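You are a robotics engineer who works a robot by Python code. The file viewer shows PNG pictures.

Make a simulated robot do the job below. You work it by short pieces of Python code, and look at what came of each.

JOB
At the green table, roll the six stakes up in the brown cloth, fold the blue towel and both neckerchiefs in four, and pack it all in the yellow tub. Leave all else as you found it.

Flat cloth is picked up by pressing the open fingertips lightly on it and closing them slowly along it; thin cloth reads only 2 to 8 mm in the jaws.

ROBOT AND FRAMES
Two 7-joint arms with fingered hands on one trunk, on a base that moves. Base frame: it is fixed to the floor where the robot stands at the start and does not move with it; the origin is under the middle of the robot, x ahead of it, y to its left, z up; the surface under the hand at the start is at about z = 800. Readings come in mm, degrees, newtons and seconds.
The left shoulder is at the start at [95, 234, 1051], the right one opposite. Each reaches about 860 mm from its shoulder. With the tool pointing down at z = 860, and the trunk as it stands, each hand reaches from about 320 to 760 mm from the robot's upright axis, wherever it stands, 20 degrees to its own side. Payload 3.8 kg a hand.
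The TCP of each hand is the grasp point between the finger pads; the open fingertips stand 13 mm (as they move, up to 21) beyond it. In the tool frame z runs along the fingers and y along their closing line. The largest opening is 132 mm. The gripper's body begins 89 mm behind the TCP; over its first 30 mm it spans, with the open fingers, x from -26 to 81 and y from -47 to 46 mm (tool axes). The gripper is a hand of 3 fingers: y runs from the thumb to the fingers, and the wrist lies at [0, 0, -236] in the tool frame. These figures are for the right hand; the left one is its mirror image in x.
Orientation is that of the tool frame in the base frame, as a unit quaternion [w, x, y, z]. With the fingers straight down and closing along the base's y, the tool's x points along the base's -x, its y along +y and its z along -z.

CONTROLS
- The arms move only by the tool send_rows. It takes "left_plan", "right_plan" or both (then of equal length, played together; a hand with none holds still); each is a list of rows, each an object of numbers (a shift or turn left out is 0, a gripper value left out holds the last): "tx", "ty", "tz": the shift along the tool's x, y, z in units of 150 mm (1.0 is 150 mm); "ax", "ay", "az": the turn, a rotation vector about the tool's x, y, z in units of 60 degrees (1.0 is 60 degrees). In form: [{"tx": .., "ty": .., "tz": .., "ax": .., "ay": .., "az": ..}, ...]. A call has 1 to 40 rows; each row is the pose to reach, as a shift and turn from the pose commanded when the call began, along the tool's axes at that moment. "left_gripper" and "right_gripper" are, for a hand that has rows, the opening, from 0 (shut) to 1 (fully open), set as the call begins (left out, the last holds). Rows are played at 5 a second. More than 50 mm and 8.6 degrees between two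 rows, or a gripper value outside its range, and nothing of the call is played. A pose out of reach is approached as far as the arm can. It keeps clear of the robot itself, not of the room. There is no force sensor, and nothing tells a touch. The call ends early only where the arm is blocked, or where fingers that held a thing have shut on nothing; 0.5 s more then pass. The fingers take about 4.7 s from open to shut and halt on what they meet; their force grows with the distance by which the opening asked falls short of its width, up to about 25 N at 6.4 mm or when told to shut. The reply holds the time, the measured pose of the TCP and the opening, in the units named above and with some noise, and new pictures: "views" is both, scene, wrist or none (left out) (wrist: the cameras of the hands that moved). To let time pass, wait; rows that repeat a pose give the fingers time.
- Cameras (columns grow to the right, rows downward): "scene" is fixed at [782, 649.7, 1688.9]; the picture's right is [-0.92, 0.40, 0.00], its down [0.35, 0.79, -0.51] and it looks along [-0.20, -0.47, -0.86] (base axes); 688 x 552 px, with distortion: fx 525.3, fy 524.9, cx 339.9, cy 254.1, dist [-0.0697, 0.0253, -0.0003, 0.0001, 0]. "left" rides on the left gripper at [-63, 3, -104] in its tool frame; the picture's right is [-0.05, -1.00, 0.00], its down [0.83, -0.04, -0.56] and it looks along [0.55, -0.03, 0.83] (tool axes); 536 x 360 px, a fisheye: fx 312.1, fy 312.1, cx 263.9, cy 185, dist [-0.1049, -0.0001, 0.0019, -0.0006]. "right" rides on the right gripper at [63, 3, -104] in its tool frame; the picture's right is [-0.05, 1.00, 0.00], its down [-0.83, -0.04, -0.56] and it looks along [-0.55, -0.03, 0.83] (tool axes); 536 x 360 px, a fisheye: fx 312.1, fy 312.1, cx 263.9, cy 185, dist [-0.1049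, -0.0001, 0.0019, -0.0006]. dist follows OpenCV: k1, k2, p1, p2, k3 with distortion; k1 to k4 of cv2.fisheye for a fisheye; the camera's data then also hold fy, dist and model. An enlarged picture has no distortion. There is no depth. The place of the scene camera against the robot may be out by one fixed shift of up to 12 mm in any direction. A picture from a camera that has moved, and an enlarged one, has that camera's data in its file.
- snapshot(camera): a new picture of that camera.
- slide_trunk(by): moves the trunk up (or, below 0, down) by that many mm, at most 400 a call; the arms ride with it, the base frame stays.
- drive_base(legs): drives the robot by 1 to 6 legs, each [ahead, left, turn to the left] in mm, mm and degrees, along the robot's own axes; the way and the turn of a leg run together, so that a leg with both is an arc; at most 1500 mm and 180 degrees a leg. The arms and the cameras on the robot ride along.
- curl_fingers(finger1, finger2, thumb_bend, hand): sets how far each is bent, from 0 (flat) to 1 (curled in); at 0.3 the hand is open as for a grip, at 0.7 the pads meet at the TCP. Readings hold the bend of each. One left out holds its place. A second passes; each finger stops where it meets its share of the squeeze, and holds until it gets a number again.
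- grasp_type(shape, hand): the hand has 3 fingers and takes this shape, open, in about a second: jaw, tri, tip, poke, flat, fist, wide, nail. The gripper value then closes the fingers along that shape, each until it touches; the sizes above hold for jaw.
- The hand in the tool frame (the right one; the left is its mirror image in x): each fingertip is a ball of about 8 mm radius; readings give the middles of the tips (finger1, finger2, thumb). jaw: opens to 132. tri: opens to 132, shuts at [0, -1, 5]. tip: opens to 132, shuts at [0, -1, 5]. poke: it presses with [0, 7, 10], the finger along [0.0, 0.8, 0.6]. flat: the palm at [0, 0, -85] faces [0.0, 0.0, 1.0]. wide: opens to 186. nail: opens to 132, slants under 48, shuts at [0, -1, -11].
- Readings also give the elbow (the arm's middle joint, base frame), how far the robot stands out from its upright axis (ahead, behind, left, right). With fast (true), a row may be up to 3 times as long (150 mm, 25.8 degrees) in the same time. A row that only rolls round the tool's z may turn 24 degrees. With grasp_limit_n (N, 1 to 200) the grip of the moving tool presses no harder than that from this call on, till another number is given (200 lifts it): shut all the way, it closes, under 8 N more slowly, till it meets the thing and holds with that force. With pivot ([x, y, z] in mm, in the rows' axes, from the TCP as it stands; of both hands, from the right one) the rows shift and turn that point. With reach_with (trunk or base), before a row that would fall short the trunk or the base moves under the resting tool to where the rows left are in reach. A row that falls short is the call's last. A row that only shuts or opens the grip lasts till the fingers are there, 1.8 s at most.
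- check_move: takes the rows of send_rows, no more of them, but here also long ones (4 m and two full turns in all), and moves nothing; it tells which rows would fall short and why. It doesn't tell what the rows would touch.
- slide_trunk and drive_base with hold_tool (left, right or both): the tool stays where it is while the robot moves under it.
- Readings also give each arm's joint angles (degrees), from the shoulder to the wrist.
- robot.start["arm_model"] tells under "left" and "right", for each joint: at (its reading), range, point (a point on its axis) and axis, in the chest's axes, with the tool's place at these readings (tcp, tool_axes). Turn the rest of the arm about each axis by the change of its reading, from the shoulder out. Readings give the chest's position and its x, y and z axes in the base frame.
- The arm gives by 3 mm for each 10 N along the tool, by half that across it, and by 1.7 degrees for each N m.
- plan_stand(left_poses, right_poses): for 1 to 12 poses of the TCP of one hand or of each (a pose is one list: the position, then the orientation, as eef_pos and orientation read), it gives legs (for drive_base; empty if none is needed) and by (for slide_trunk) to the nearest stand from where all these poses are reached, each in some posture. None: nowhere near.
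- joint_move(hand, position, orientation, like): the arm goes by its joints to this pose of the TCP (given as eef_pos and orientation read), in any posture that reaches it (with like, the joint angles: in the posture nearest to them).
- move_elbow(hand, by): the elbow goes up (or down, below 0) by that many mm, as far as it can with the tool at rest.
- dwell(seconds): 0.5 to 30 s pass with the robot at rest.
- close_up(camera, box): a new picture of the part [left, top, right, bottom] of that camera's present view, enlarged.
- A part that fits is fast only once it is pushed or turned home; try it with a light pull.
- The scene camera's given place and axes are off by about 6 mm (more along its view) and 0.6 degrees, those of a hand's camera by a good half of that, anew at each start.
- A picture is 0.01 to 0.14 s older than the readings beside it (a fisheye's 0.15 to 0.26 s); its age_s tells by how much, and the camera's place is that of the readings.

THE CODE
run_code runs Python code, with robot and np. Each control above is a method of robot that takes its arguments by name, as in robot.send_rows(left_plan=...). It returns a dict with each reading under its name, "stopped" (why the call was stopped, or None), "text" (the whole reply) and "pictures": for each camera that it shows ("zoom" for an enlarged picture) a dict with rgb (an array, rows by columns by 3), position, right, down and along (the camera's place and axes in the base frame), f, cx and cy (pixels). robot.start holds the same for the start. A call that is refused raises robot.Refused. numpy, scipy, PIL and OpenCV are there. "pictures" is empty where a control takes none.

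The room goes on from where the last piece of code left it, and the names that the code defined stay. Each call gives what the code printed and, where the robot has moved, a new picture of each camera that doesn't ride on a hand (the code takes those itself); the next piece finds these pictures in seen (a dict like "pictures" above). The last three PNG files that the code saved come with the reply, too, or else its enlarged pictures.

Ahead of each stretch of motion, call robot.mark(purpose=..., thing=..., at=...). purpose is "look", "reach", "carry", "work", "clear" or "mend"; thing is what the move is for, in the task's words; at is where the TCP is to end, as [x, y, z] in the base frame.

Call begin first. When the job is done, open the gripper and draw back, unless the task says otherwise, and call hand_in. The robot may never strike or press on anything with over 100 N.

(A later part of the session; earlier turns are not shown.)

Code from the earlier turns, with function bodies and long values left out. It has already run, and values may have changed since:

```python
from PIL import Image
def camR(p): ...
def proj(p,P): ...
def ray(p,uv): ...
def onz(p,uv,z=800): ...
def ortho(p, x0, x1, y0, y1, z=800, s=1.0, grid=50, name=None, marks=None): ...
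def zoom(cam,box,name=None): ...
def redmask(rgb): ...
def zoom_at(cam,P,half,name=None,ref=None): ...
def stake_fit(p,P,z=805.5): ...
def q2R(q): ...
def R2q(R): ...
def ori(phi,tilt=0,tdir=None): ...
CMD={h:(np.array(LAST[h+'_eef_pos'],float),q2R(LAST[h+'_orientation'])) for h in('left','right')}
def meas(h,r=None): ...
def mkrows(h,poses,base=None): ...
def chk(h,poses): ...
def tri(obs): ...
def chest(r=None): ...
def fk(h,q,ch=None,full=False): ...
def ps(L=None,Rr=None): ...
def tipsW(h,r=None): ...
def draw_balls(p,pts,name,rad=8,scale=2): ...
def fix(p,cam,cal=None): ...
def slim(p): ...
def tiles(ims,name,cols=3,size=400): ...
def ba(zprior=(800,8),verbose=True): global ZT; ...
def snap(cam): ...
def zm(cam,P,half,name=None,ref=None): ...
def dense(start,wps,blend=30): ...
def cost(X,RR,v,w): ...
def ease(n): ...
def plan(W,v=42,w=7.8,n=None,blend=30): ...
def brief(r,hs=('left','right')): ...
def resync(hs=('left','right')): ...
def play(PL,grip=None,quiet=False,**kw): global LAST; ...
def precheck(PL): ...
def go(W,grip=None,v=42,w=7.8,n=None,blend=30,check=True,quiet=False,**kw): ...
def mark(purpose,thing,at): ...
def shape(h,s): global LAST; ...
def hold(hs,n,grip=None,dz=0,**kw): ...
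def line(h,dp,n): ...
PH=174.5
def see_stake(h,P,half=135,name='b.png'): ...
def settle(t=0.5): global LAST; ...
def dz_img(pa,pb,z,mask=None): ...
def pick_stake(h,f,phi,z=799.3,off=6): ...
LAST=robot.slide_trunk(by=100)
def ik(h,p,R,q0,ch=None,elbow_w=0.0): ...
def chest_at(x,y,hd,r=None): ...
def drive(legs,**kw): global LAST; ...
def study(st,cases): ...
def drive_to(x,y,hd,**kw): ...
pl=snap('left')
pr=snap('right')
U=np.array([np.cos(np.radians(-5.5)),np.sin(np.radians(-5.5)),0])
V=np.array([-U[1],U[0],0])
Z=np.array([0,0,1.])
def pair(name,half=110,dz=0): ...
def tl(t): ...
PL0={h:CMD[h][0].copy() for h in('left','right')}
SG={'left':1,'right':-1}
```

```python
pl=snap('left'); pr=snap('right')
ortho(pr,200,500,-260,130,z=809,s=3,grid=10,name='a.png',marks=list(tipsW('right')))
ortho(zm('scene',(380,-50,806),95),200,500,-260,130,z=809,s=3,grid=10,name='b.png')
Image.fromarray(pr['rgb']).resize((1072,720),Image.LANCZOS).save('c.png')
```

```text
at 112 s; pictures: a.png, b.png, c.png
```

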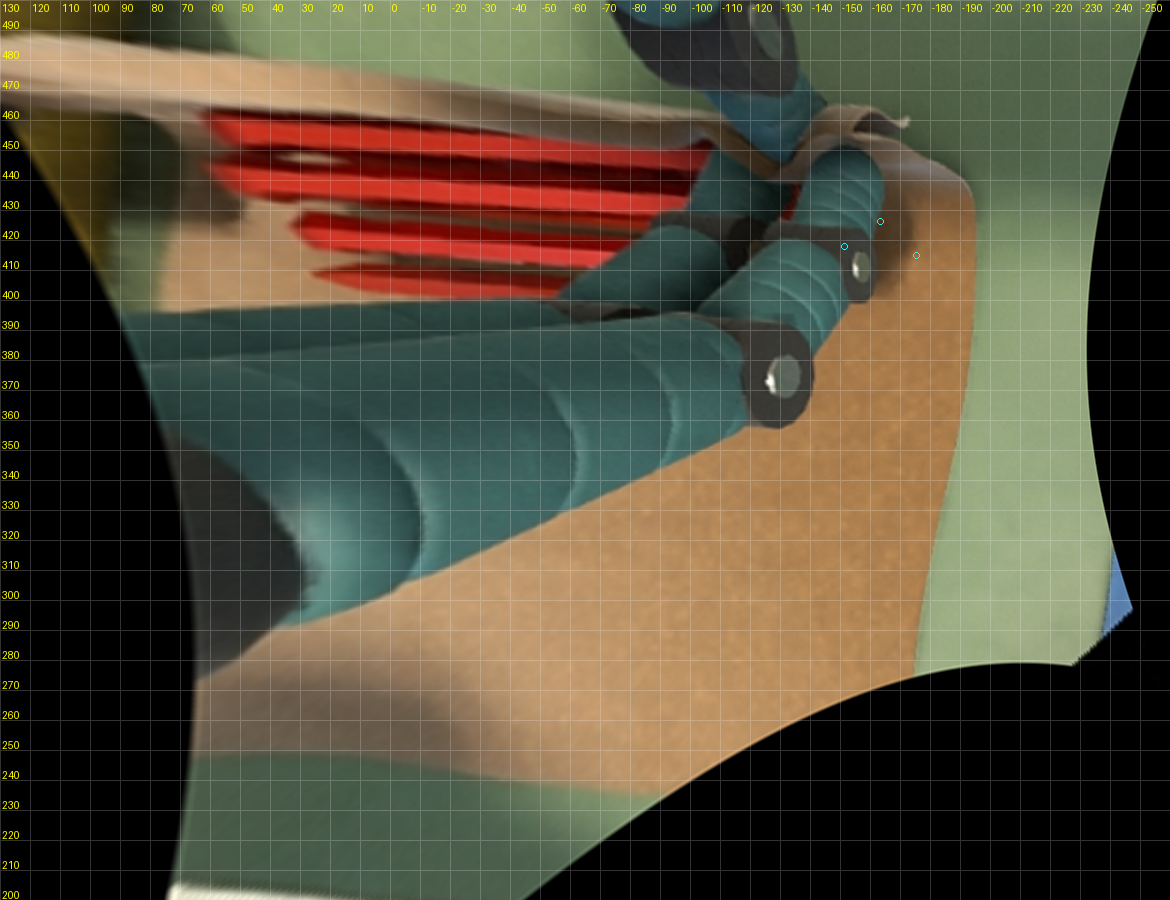

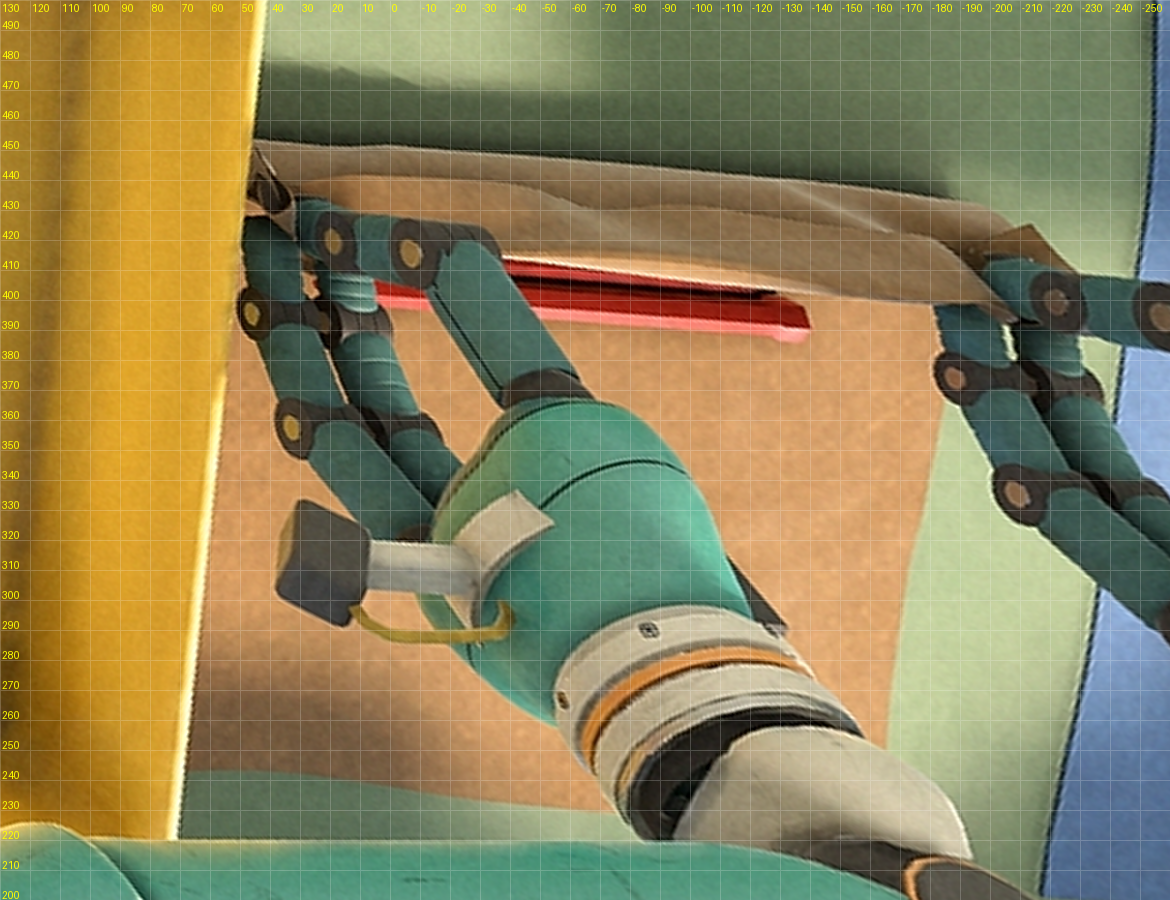

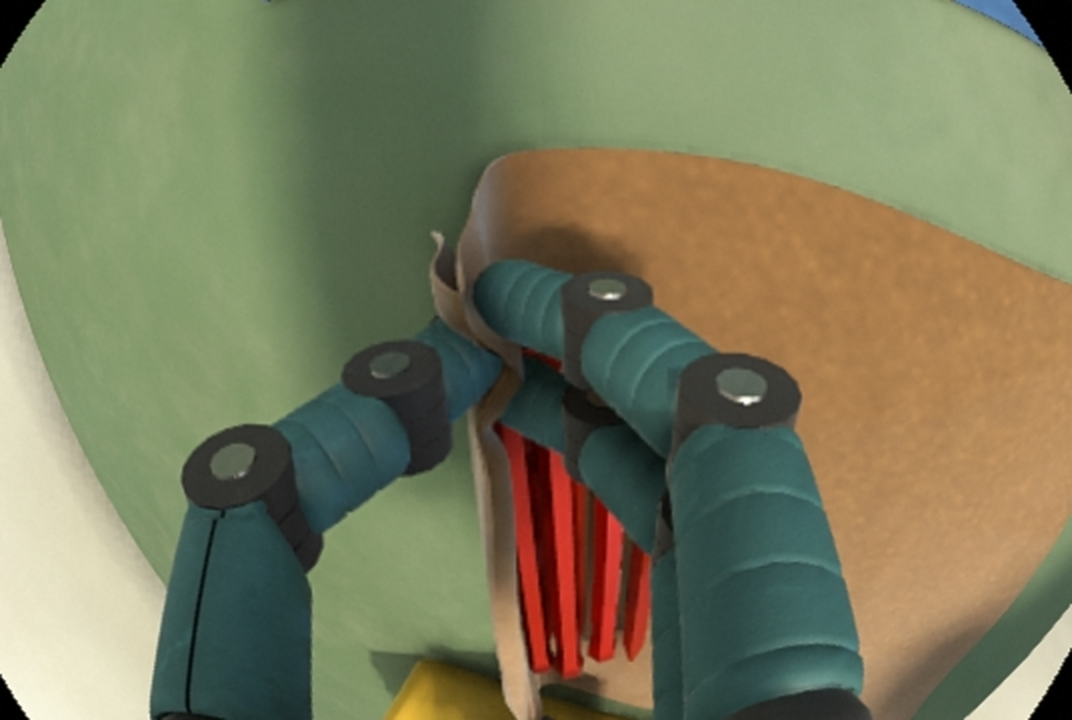

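```python
r=go({h:[(PL0[h]+Z*36-U*85+V*SG[h]*2,tl(28)),(PL0[h]+Z*14-U*106+V*SG[h]*2,tl(32))] for h in SG},v=12,w=4)
settle(); pair('b.png',half=150,dz=-10)
zm('scene',(400,-60,820),80,'c.png')
```

```text
left: pos [382.6  59.8 825.4] err [-1.2 -2.   0.4] rot_err 0.5 w 0.0 bend [0.71, 0.71, 0.7] tips [[-11.9, 4.2, 6.2], [11.8, 5.3, 6.4], [0.3, -3.7, 4.2]] q [75.5, 51.5, -79.5, 136.4, -147.8, 92.9, 102.0]
right: pos [ 368.3 -158.7  829.4] err [-0.1  1.5  0.9] rot_err 0.5 w 0.0 bend [0.71, 0.71, 0.7] tips [[12.7, 4.5, 5.2], [-11.6, 3.8, 5.9], [-0.2, -6.8, 4.5]] q [73.0, 50.2, -75.2, 135.1, 32.5, -94.3, -81.5]
at 115 s; pictures: scene, b.png, c.png
```

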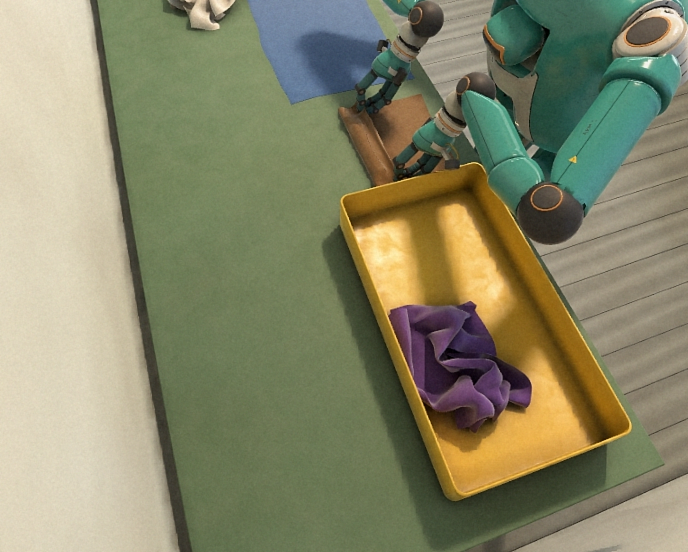

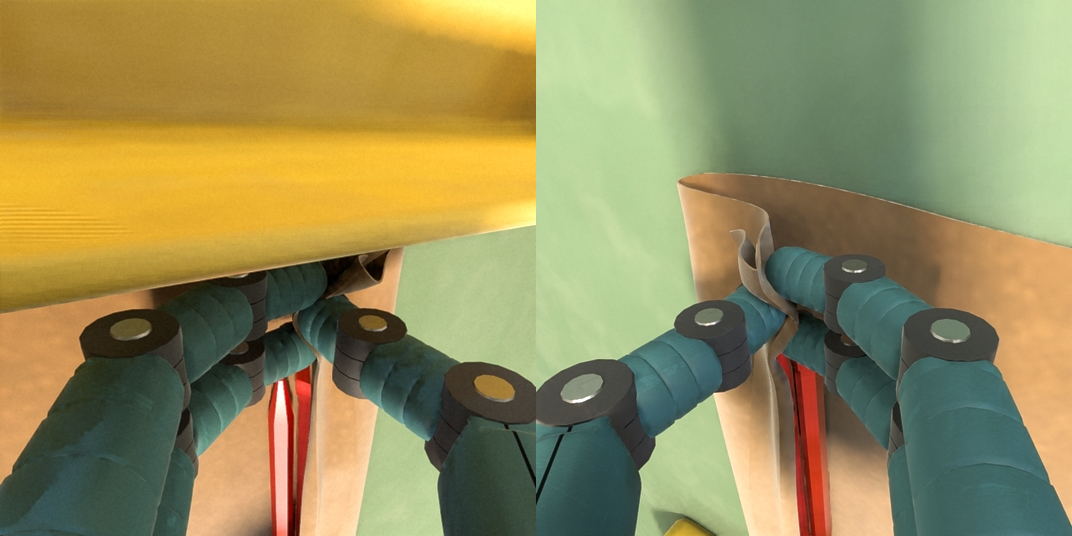

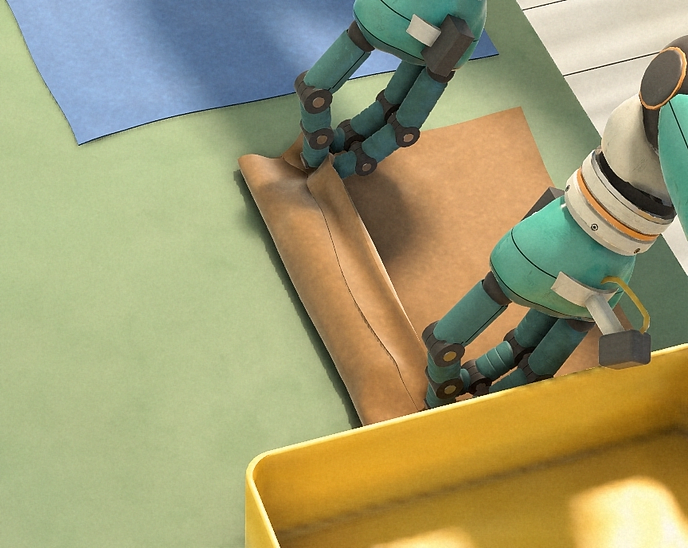

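```python
P1={h:CMD[h][0].copy() for h in SG}
r=play({h:[(P1[h]-U*d+Z*z,tl(32)) for d,z in[(3,0),(7,-1),(11,-1),(15,-1),(19,0),(23,2)]] for h in SG},{'left':60,'right':60},quiet=True)
mark('clear','brown cloth',[400,-55,880])
r=go({h:[(P1[h]-U*28+Z*35,tl(25)),(P1[h]+U*20+Z*62-V*SG[h]*35,tl(0))] for h in SG},v=25,w=7)
settle(); pair('b.png',half=170,dz=-30)
p=zm('scene',(370,-60,820),85,'c.png')
ortho(snap('right'),200,500,-260,130,z=818,s=3,grid=10,name='a.png',marks=list(tipsW('right')))
```

```text
left: pos [400.5  25.1 886.9] err [ 0.2  0.1 -0.1] rot_err 0.3 w 60.7 bend [0.52, 0.52, 0.52] tips [[-12.4, 37.8, 5.4], [12.6, 37.9, 5.2], [0.2, -39.9, 3.6]] q [87.6, 47.0, -65.1, 110.3, -97.5, 93.4, 80.9]
right: pos [ 391.5 -128.6  889.9] err [-0.1 -1.3 -0.6] rot_err 0.1 w 60.7 bend [0.51, 0.52, 0.52] tips [[12.4, 38.9, 5.1], [-11.7, 37.6, 5.1], [0.1, -38.5, 3.5]] q [84.6, 44.2, -60.1, 108.4, 80.3, -97.8, -100.5]
at 119 s; pictures: scene, b.png, c.png, a.png
```

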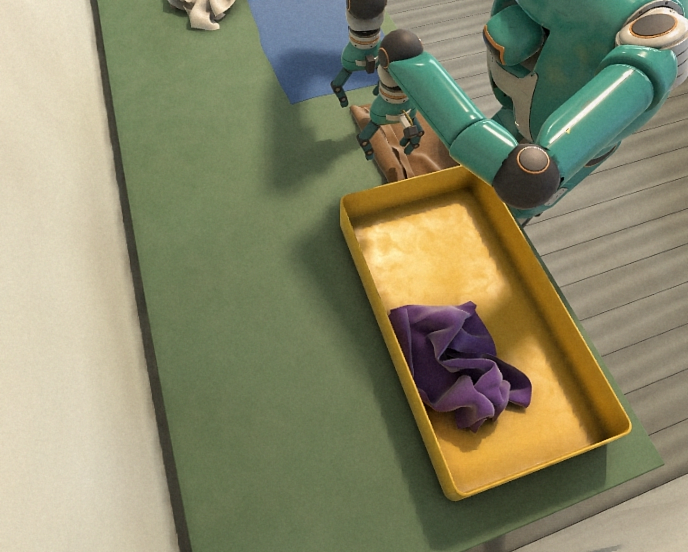

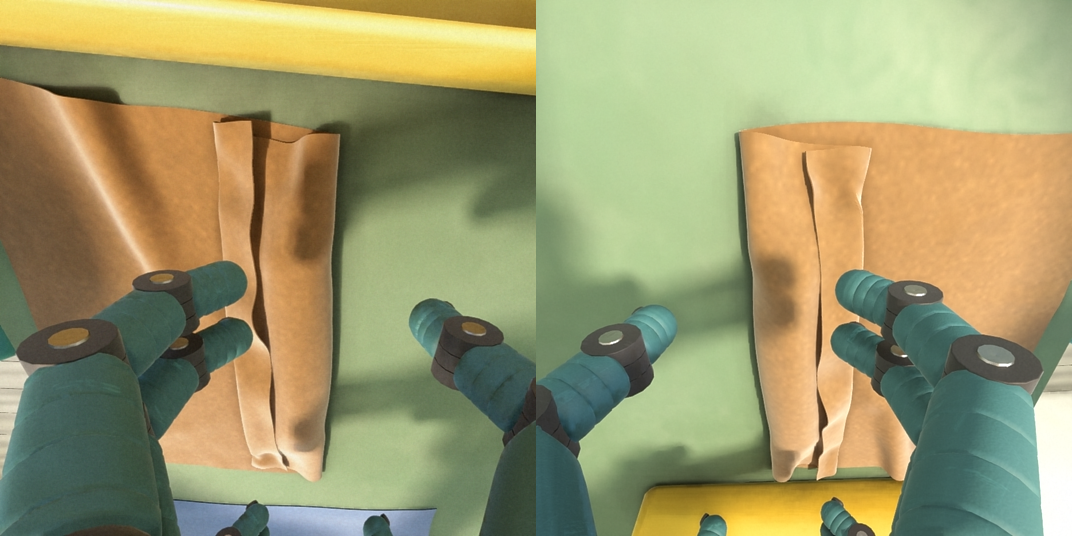

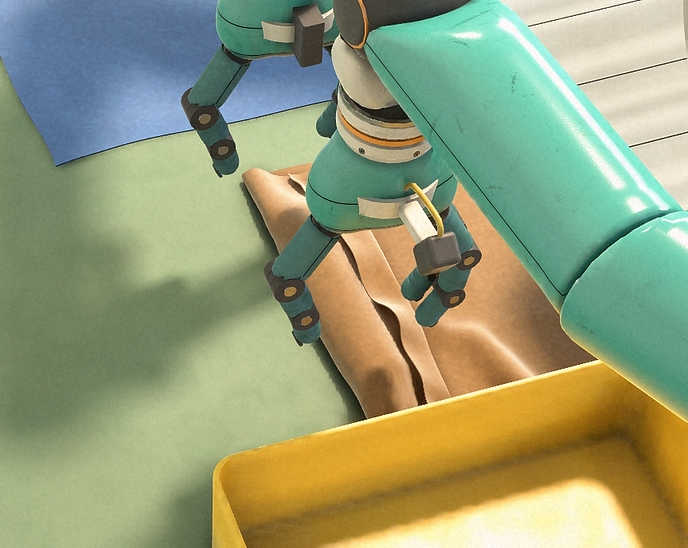

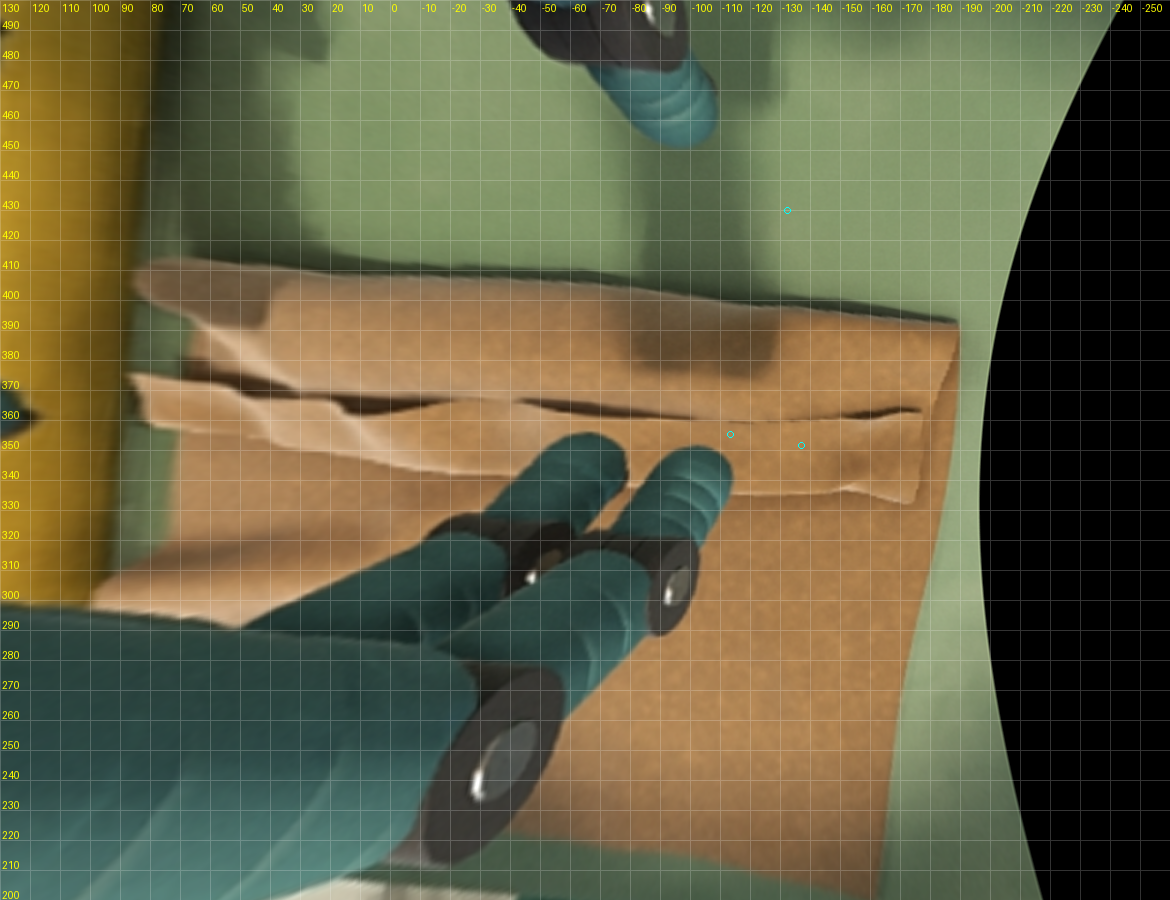

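```python
mark('reach','brown cloth',[240,-35,818])
drive_to(-90,-6,-5.5)
r=go({'left':[((262,62,872),ori(PH))],'right':[((232,-125,875),ori(PH))]},grip={'left':22,'right':22},n=8)
settle()
pl=snap('left'); pr=snap('right')
ortho(pl,150,450,-230,160,z=802,s=3,grid=10,name='a.png',marks=list(tipsW('left')))
ortho(pr,150,450,-230,160,z=805,s=3,grid=10,name='b.png',marks=list(tipsW('right')))
zm('scene',(310,-40,820),85,'c.png')
```

```text
base [-90.3, -8.9, -5.5] None 120.8
left: pos [346.1  29.4 886.1] err [0. 0. 0.] rot_err 0.0 w 60.7 bend [0.52, 0.52, 0.52] tips [[-12.4, 37.8, 5.4], [12.6, 37.9, 5.2], [0.2, -39.9, 3.6]] q [87.6, 46.9, -65.1, 110.3, -97.5, 93.4, 80.9]
right: pos [ 337.1 -123.6  889.3] err [0. 0. 0.] rot_err 0.0 w 60.7 bend [0.51, 0.52, 0.52] tips [[12.4, 38.9, 5.1], [-11.7, 37.6, 5.1], [0.1, -38.5, 3.5]] q [84.6, 44.1, -60.1, 108.3, 80.2, -97.8, -100.5]
left: pos [261.3  62.3 872.9] err [-0.7  0.3  0.9] rot_err 0.1 w 22.1 bend [0.64, 0.63, 0.63] tips [[-11.8, 18.8, 5.3], [12.9, 19.3, 6.3], [-0.5, -20.3, 4.6]] q [82.3, 52.5, -65.4, 129.8, -99.8, 93.4, 93.7]
right: pos [ 231.2 -124.4  875.6] err [-0.8  0.6  0.6] rot_err 0.2 w 22.1 bend [0.64, 0.64, 0.64] tips [[11.8, 17.4, 4.8], [-12.3, 19.3, 4.7], [-0.5, -20.3, 3.4]] q [79.3, 46.9, -61.3, 130.2, 78.6, -99.1, -83.2]
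at 124 s; pictures: scene, a.png, b.png, c.png
```

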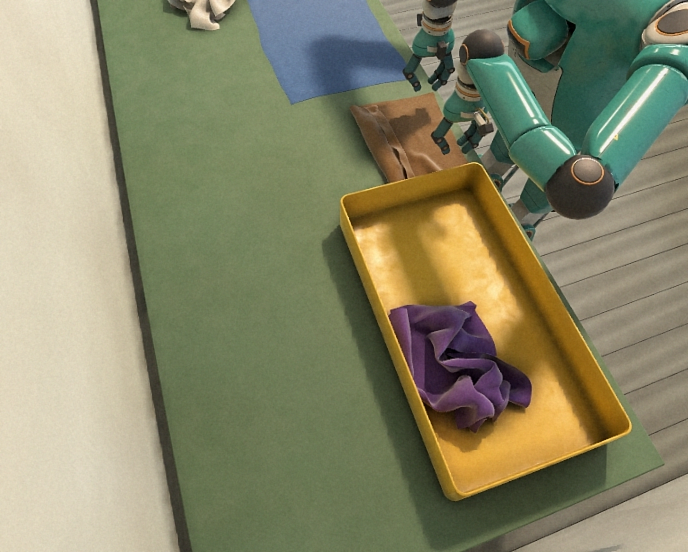

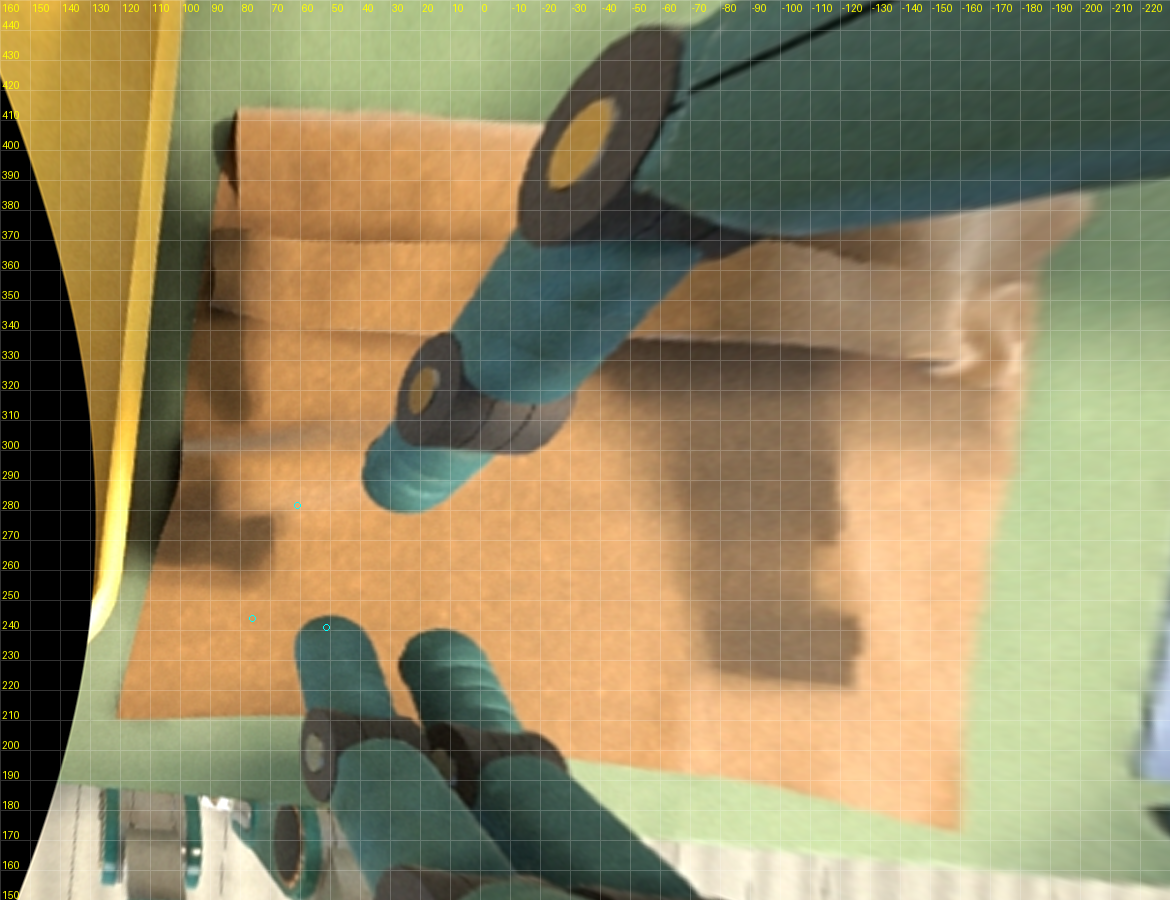

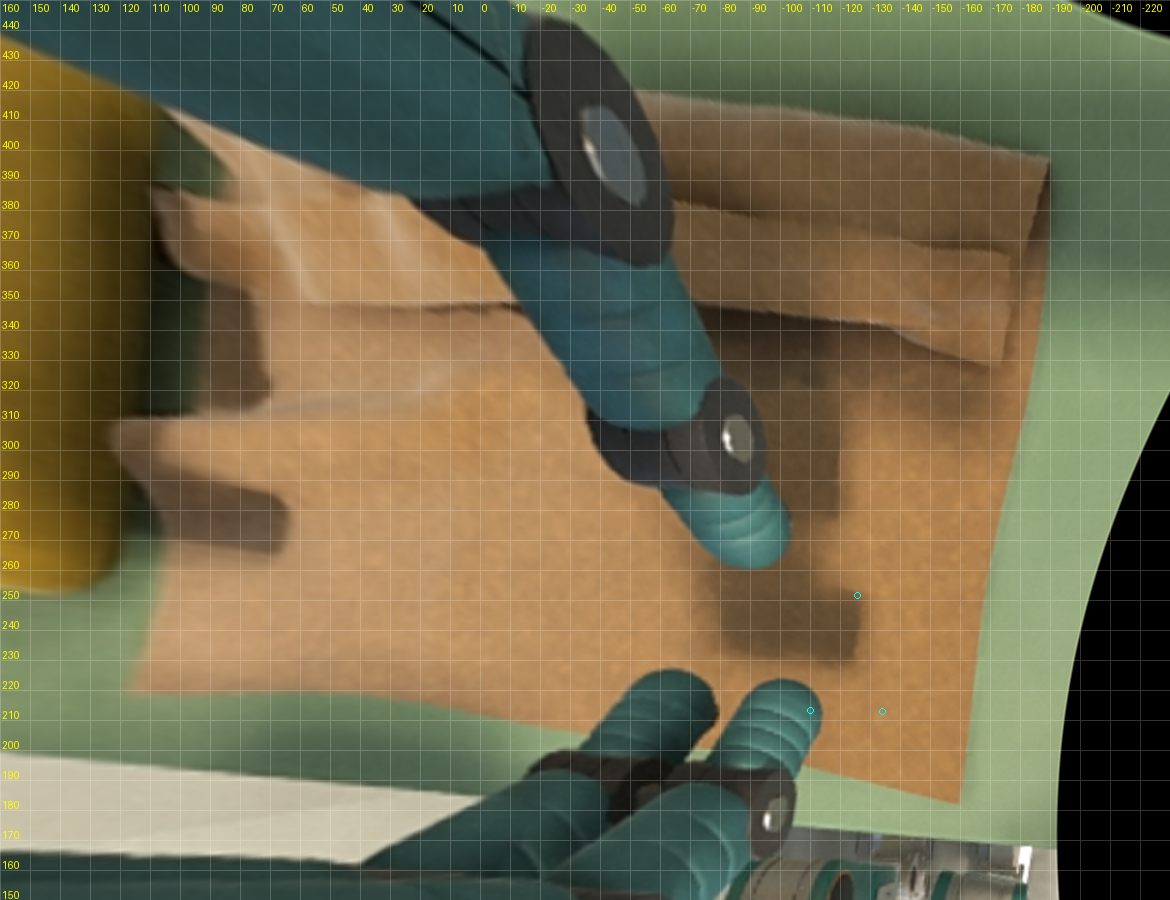

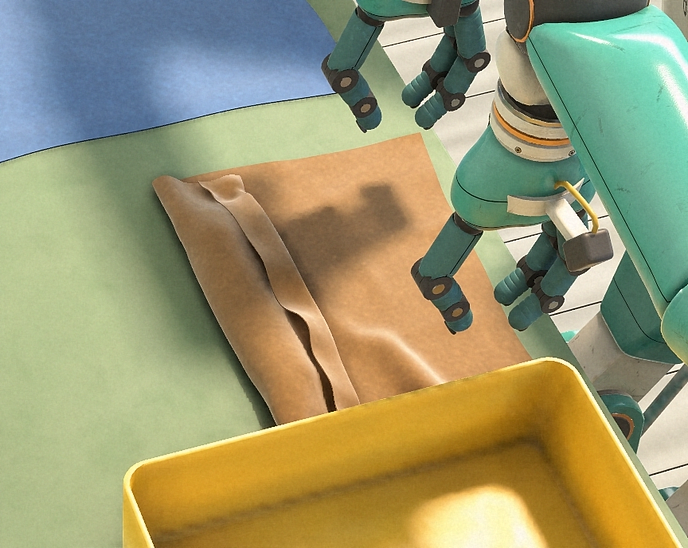

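```python
r=go({'left':[((236,76,840),ori(PH)),((236,76,811.5),ori(PH))],'right':[((216,-118,843),ori(PH)),((216,-118,815),ori(PH))]},v=22)
r=play({h:line(h,U*8,5)+line(h,U*8,1) for h in SG},{'left':0,'right':0})
settle(); pair('a.png',half=90)
mark('work','brown cloth',[425,-50,820])
P0={h:CMD[h][0].copy() for h in SG}
r=go({h:[(P0[h]+Z*35+U*10,tl(0)),(P0[h]+Z*80+U*70,tl(-6)),(P0[h]+Z*68+U*140+V*SG[h]*1.5,tl(-14))] for h in SG},v=22,w=4)
settle(); pair('b.png',half=150,dz=-15)
zm('scene',(370,-40,830),85,'c.png')
```

```text
left: pos [234.7  75.9 813.6] err [-1.3 -0.1  2.1] rot_err 0.1 w 22.3 bend [0.64, 0.64, 0.63] tips [[-12.8, 17.7, 5.4], [12.9, 19.3, 6.3], [-0.5, -20.3, 4.6]] q [74.6, 52.5, -70.8, 132.7, -110.5, 90.1, 95.0]
right: pos [ 214.6 -116.9  815.9] err [-1.4  1.1  0.9] rot_err 0.2 w 22.1 bend [0.64, 0.64, 0.64] tips [[12.8, 19.6, 5.2], [-12.3, 19.3, 4.7], [-0.5, -20.3, 3.4]] q [73.7, 44.3, -68.1, 129.6, 68.4, -95.5, -82.4]
left: pos [242.4  74.8 814.9] err [-1.6 -0.4  3.4] rot_err 0.3 w 0.0 bend [0.7, 0.71, 0.7] tips [[-11.5, 6.5, 5.1], [11.6, 6.0, 6.1], [-0.5, -7.0, 6.3]] q [74.9, 52.6, -70.4, 131.5, -110.0, 89.8, 93.9]
right: pos [ 222.5 -118.2  816.5] err [-1.5  0.6  1.5] rot_err 0.2 w 0.0 bend [0.71, 0.71, 0.7] tips [[12.0, 4.6, 6.5], [-11.8, 4.5, 5.7], [-0.1, -4.2, 5.6]] q [74.1, 44.6, -67.8, 128.3, 68.9, -95.2, -83.8]
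left: pos [382.4  63.5 880.1] err [-1.1  0.2  0.6] rot_err 0.2 w 0.0 bend [0.71, 0.71, 0.7] tips [[-12.1, 4.6, 4.5], [11.9, 5.5, 5.3], [-0.3, -3.9, 4.3]] q [87.2, 46.2, -64.4, 90.5, -86.3, 97.9, 62.8]
right: pos [ 362.3 -132.4  884.2] err [-0.9  1.3  1.2] rot_err 0.1 w 0.0 bend [0.72, 0.72, 0.7] tips [[12.3, 4.2, 5.4], [-11.8, 4.5, 3.9], [0.1, -4.0, 3.2]] q [86.2, 39.4, -59.7, 87.7, 90.2, -102.0, -114.6]
at 132 s; pictures: scene, a.png, b.png, c.png
```

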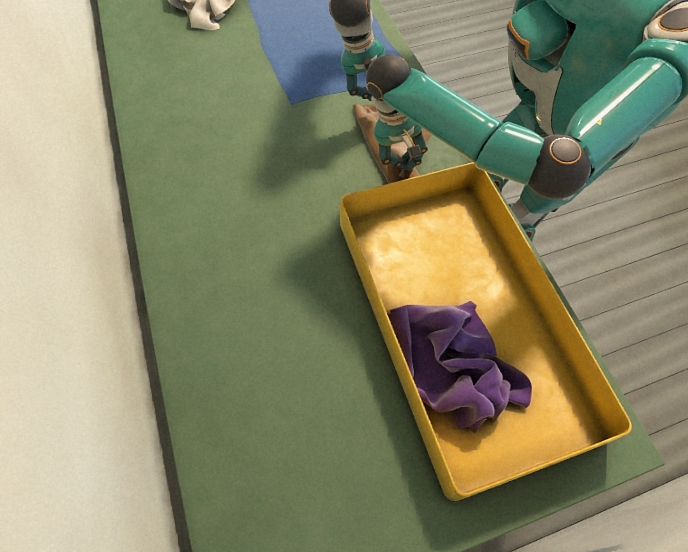

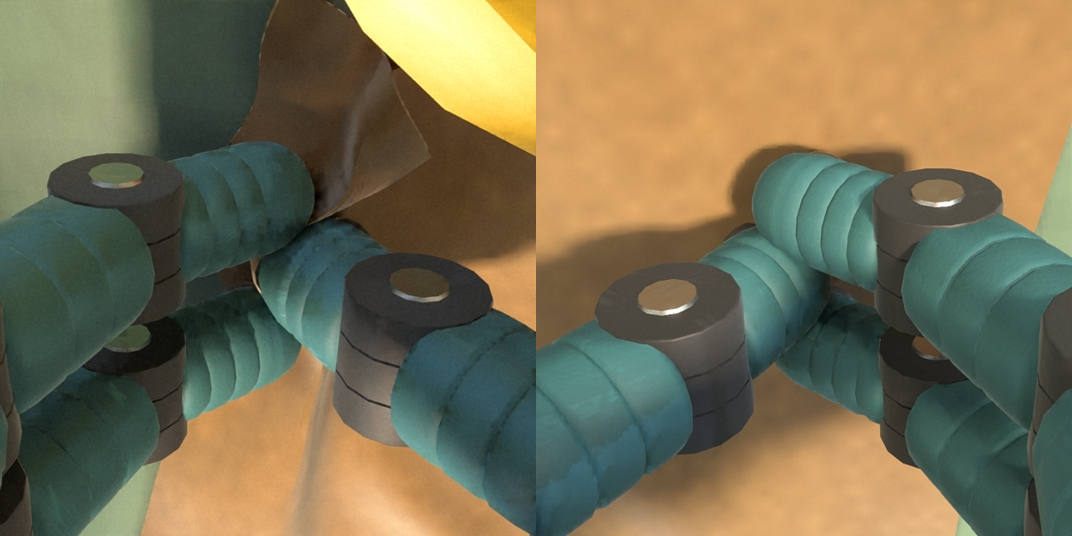

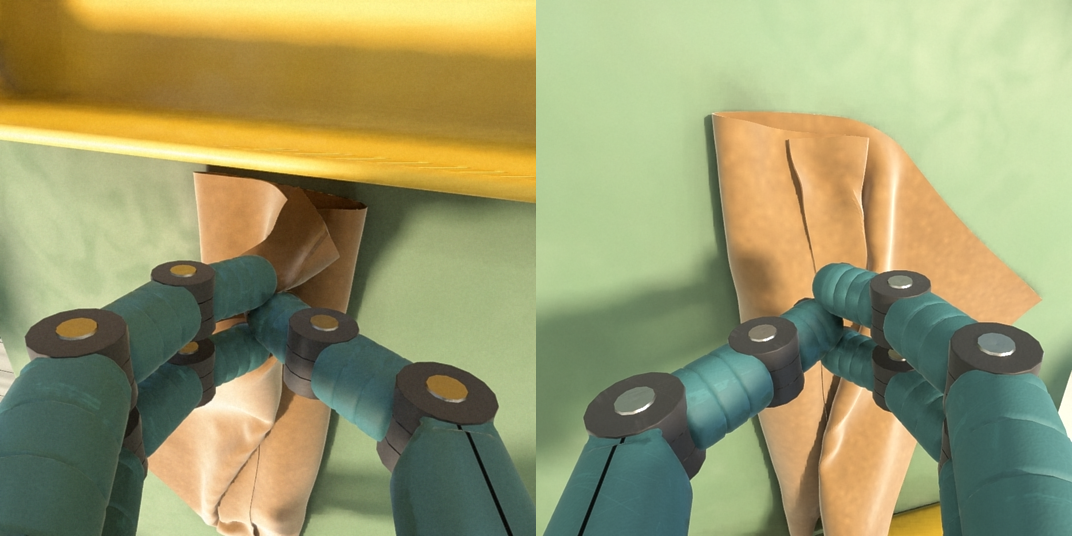

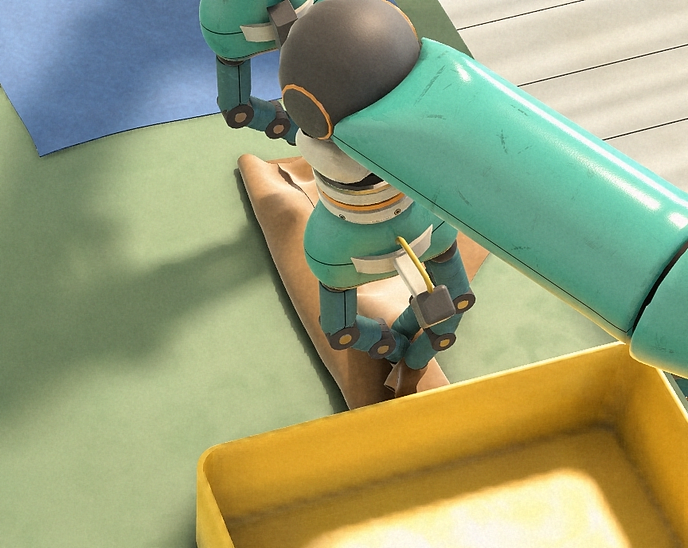

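```python
pr=snap('right')
ortho(zm('right',(300,-110,805),175),150,450,-230,160,z=805,s=3,grid=10,name='a.png',marks=list(tipsW('right')))
ortho(snap('left'),150,450,-230,160,z=802,s=3,grid=10,name='b.png',marks=list(tipsW('left')))
Image.fromarray(pr['rgb']).resize((1072,720),Image.LANCZOS).save('c.png')
```

```text
at 136 s; pictures: a.png, b.png, c.png
```

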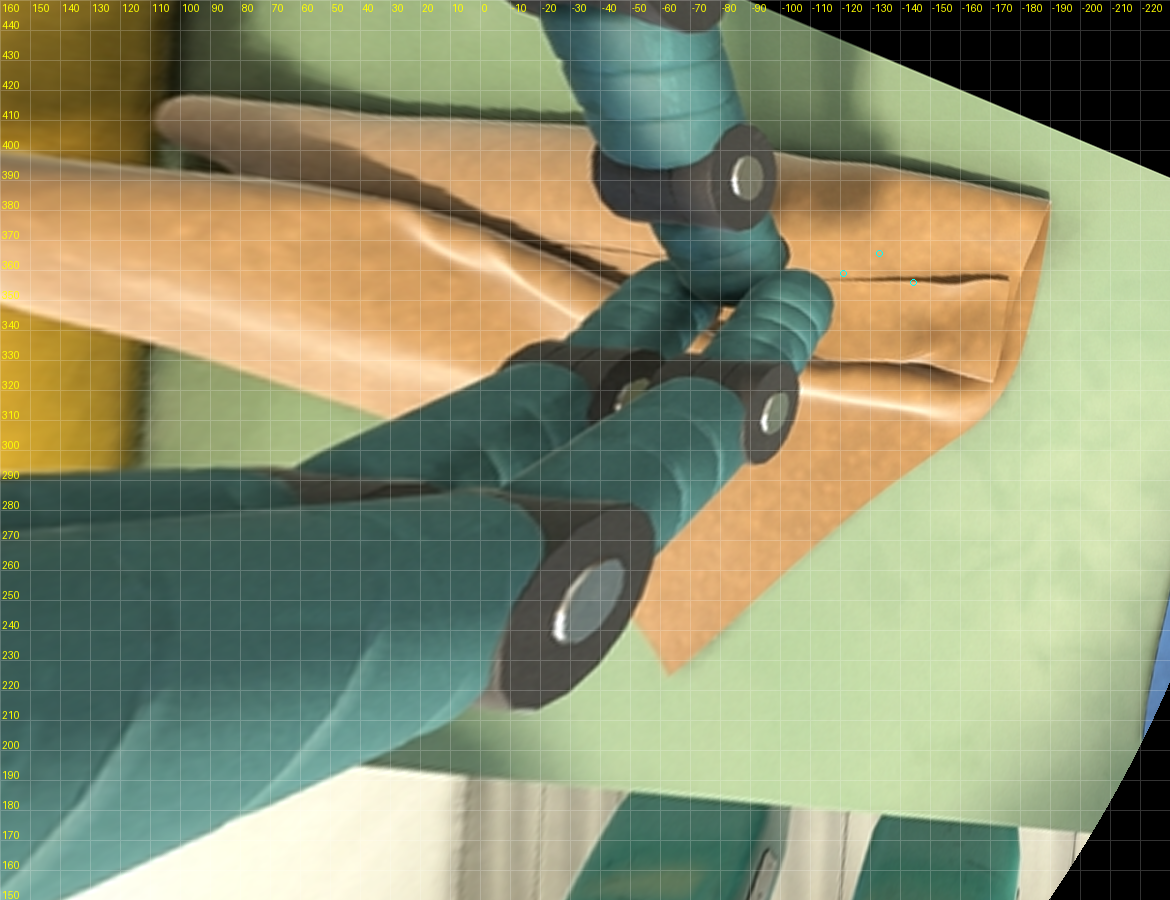

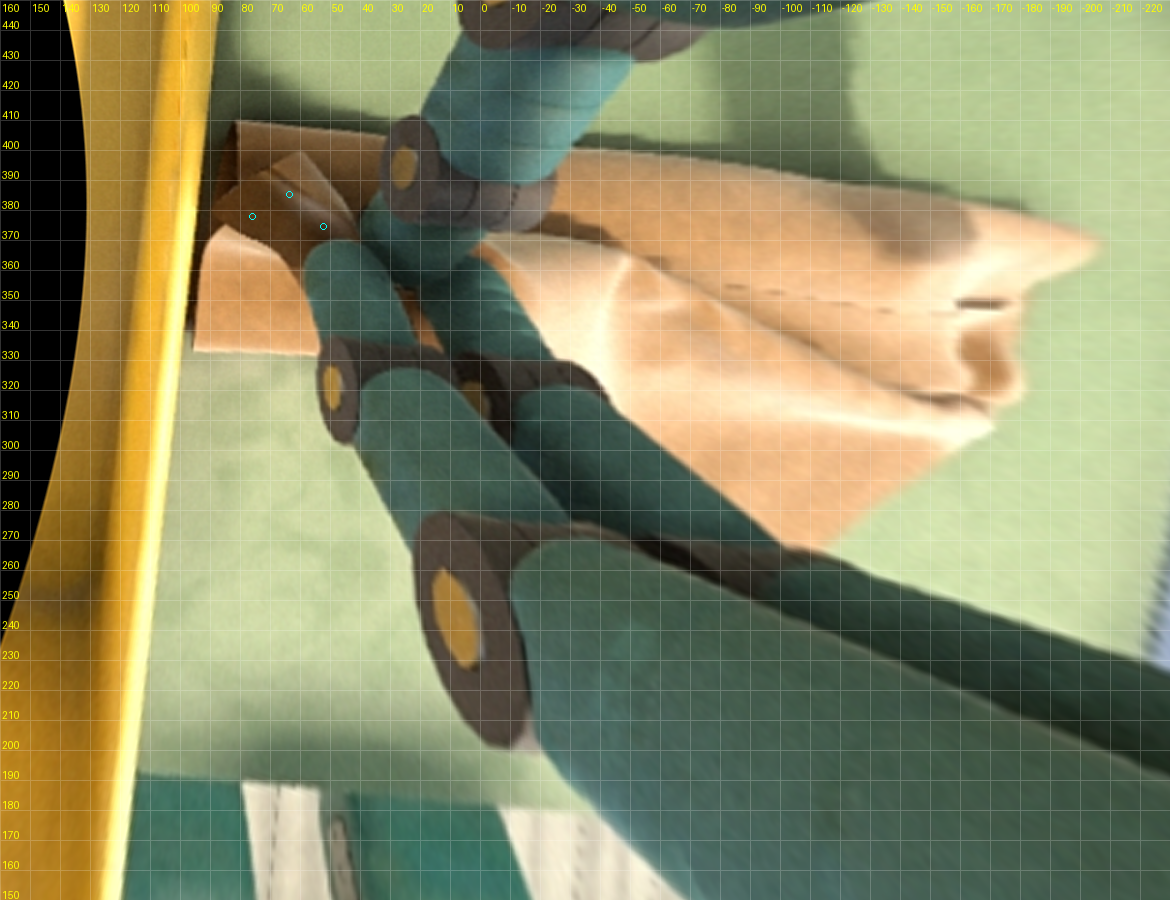

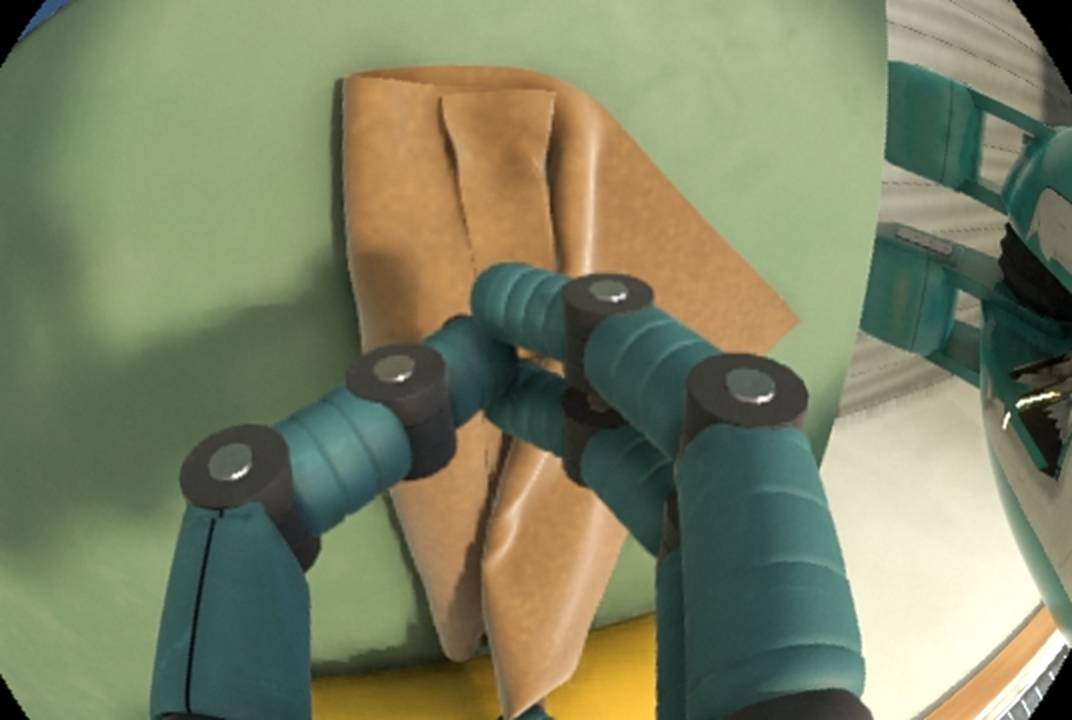

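```python
def hv(a): return np.array([np.cos(np.radians(a)),np.sin(np.radians(a)),0])
c=np.array([225,-63,0.]); g=c+hv(37)*33+hv(-51)*26+[1,0,0]
mark('mend','brown cloth',[g[0],g[1],813])
r=go({'right':[(g+Z*870,ori(135)),(g+Z*840,ori(129)),(g+Z*812.5,ori(129))]},grip={'right':27},v=28)
r=play({'right':line('right',hv(-51)*6,6)+line('right',hv(-51)*6,1)},{'right':0})
settle(); pair('a.png',half=110)
```

```text
right: pos [267.4 -61.7 815.9] err [-1.3  1.6  3.4] rot_err 0.2 w 26.8 bend [0.62, 0.62, 0.62] tips [[11.8, 21.6, 4.9], [-12.1, 20.8, 5.0], [0.4, -22.7, 4.0]] q [78.0, 33.7, -67.2, 114.0, 69.0, -96.0, -42.1]
right: pos [271.9 -66.  816.4] err [-0.6  2.   3.9] rot_err 0.1 w 0.0 bend [0.71, 0.71, 0.7] tips [[12.1, 5.6, 5.5], [-11.2, 4.3, 6.2], [-0.3, -6.1, 4.7]] q [78.0, 34.5, -67.0, 113.8, 69.2, -95.8, -42.9]
at 142 s; pictures: scene, a.png
```

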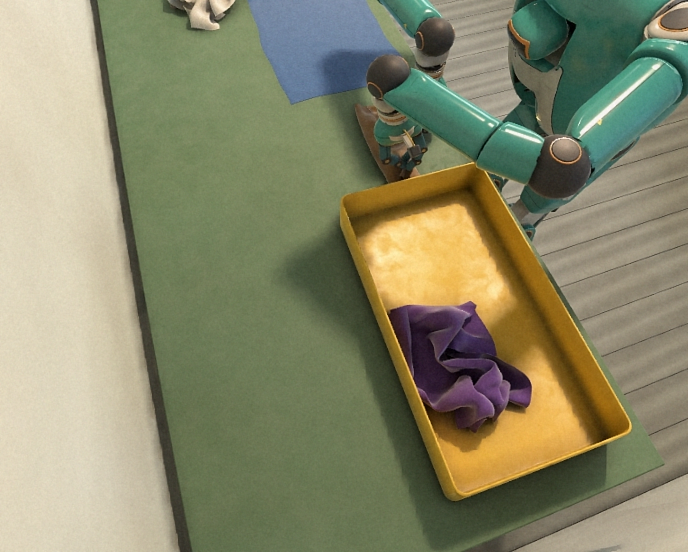

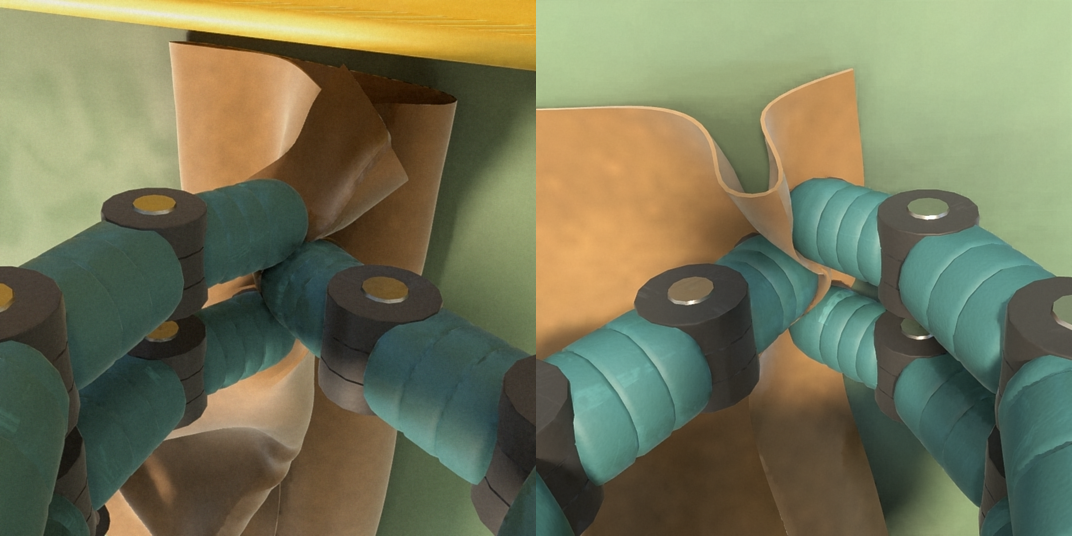

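```python
mark('work','brown cloth',[366,-136,883])
r=go({'right':[((275,-85,850),ori(140)),((300,-128,885),ori(168,-5,-5.5)),((364,-136,884),tl(-14))]},v=22,w=6)
settle(); pair('b.png',half=150,dz=-15)
zm('scene',(370,-40,830),85,'c.png')
```

```text
right: pos [ 363.5 -135.   885.4] err [-0.5  1.   1.4] rot_err 0.1 w 0.0 bend [0.71, 0.72, 0.7] tips [[11.7, 4.0, 5.6], [-12.1, 3.3, 4.8], [-0.3, -6.2, 4.3]] q [86.9, 40.2, -60.9, 87.8, 91.1, -101.1, -114.9]
at 146 s; pictures: scene, b.png, c.png
```

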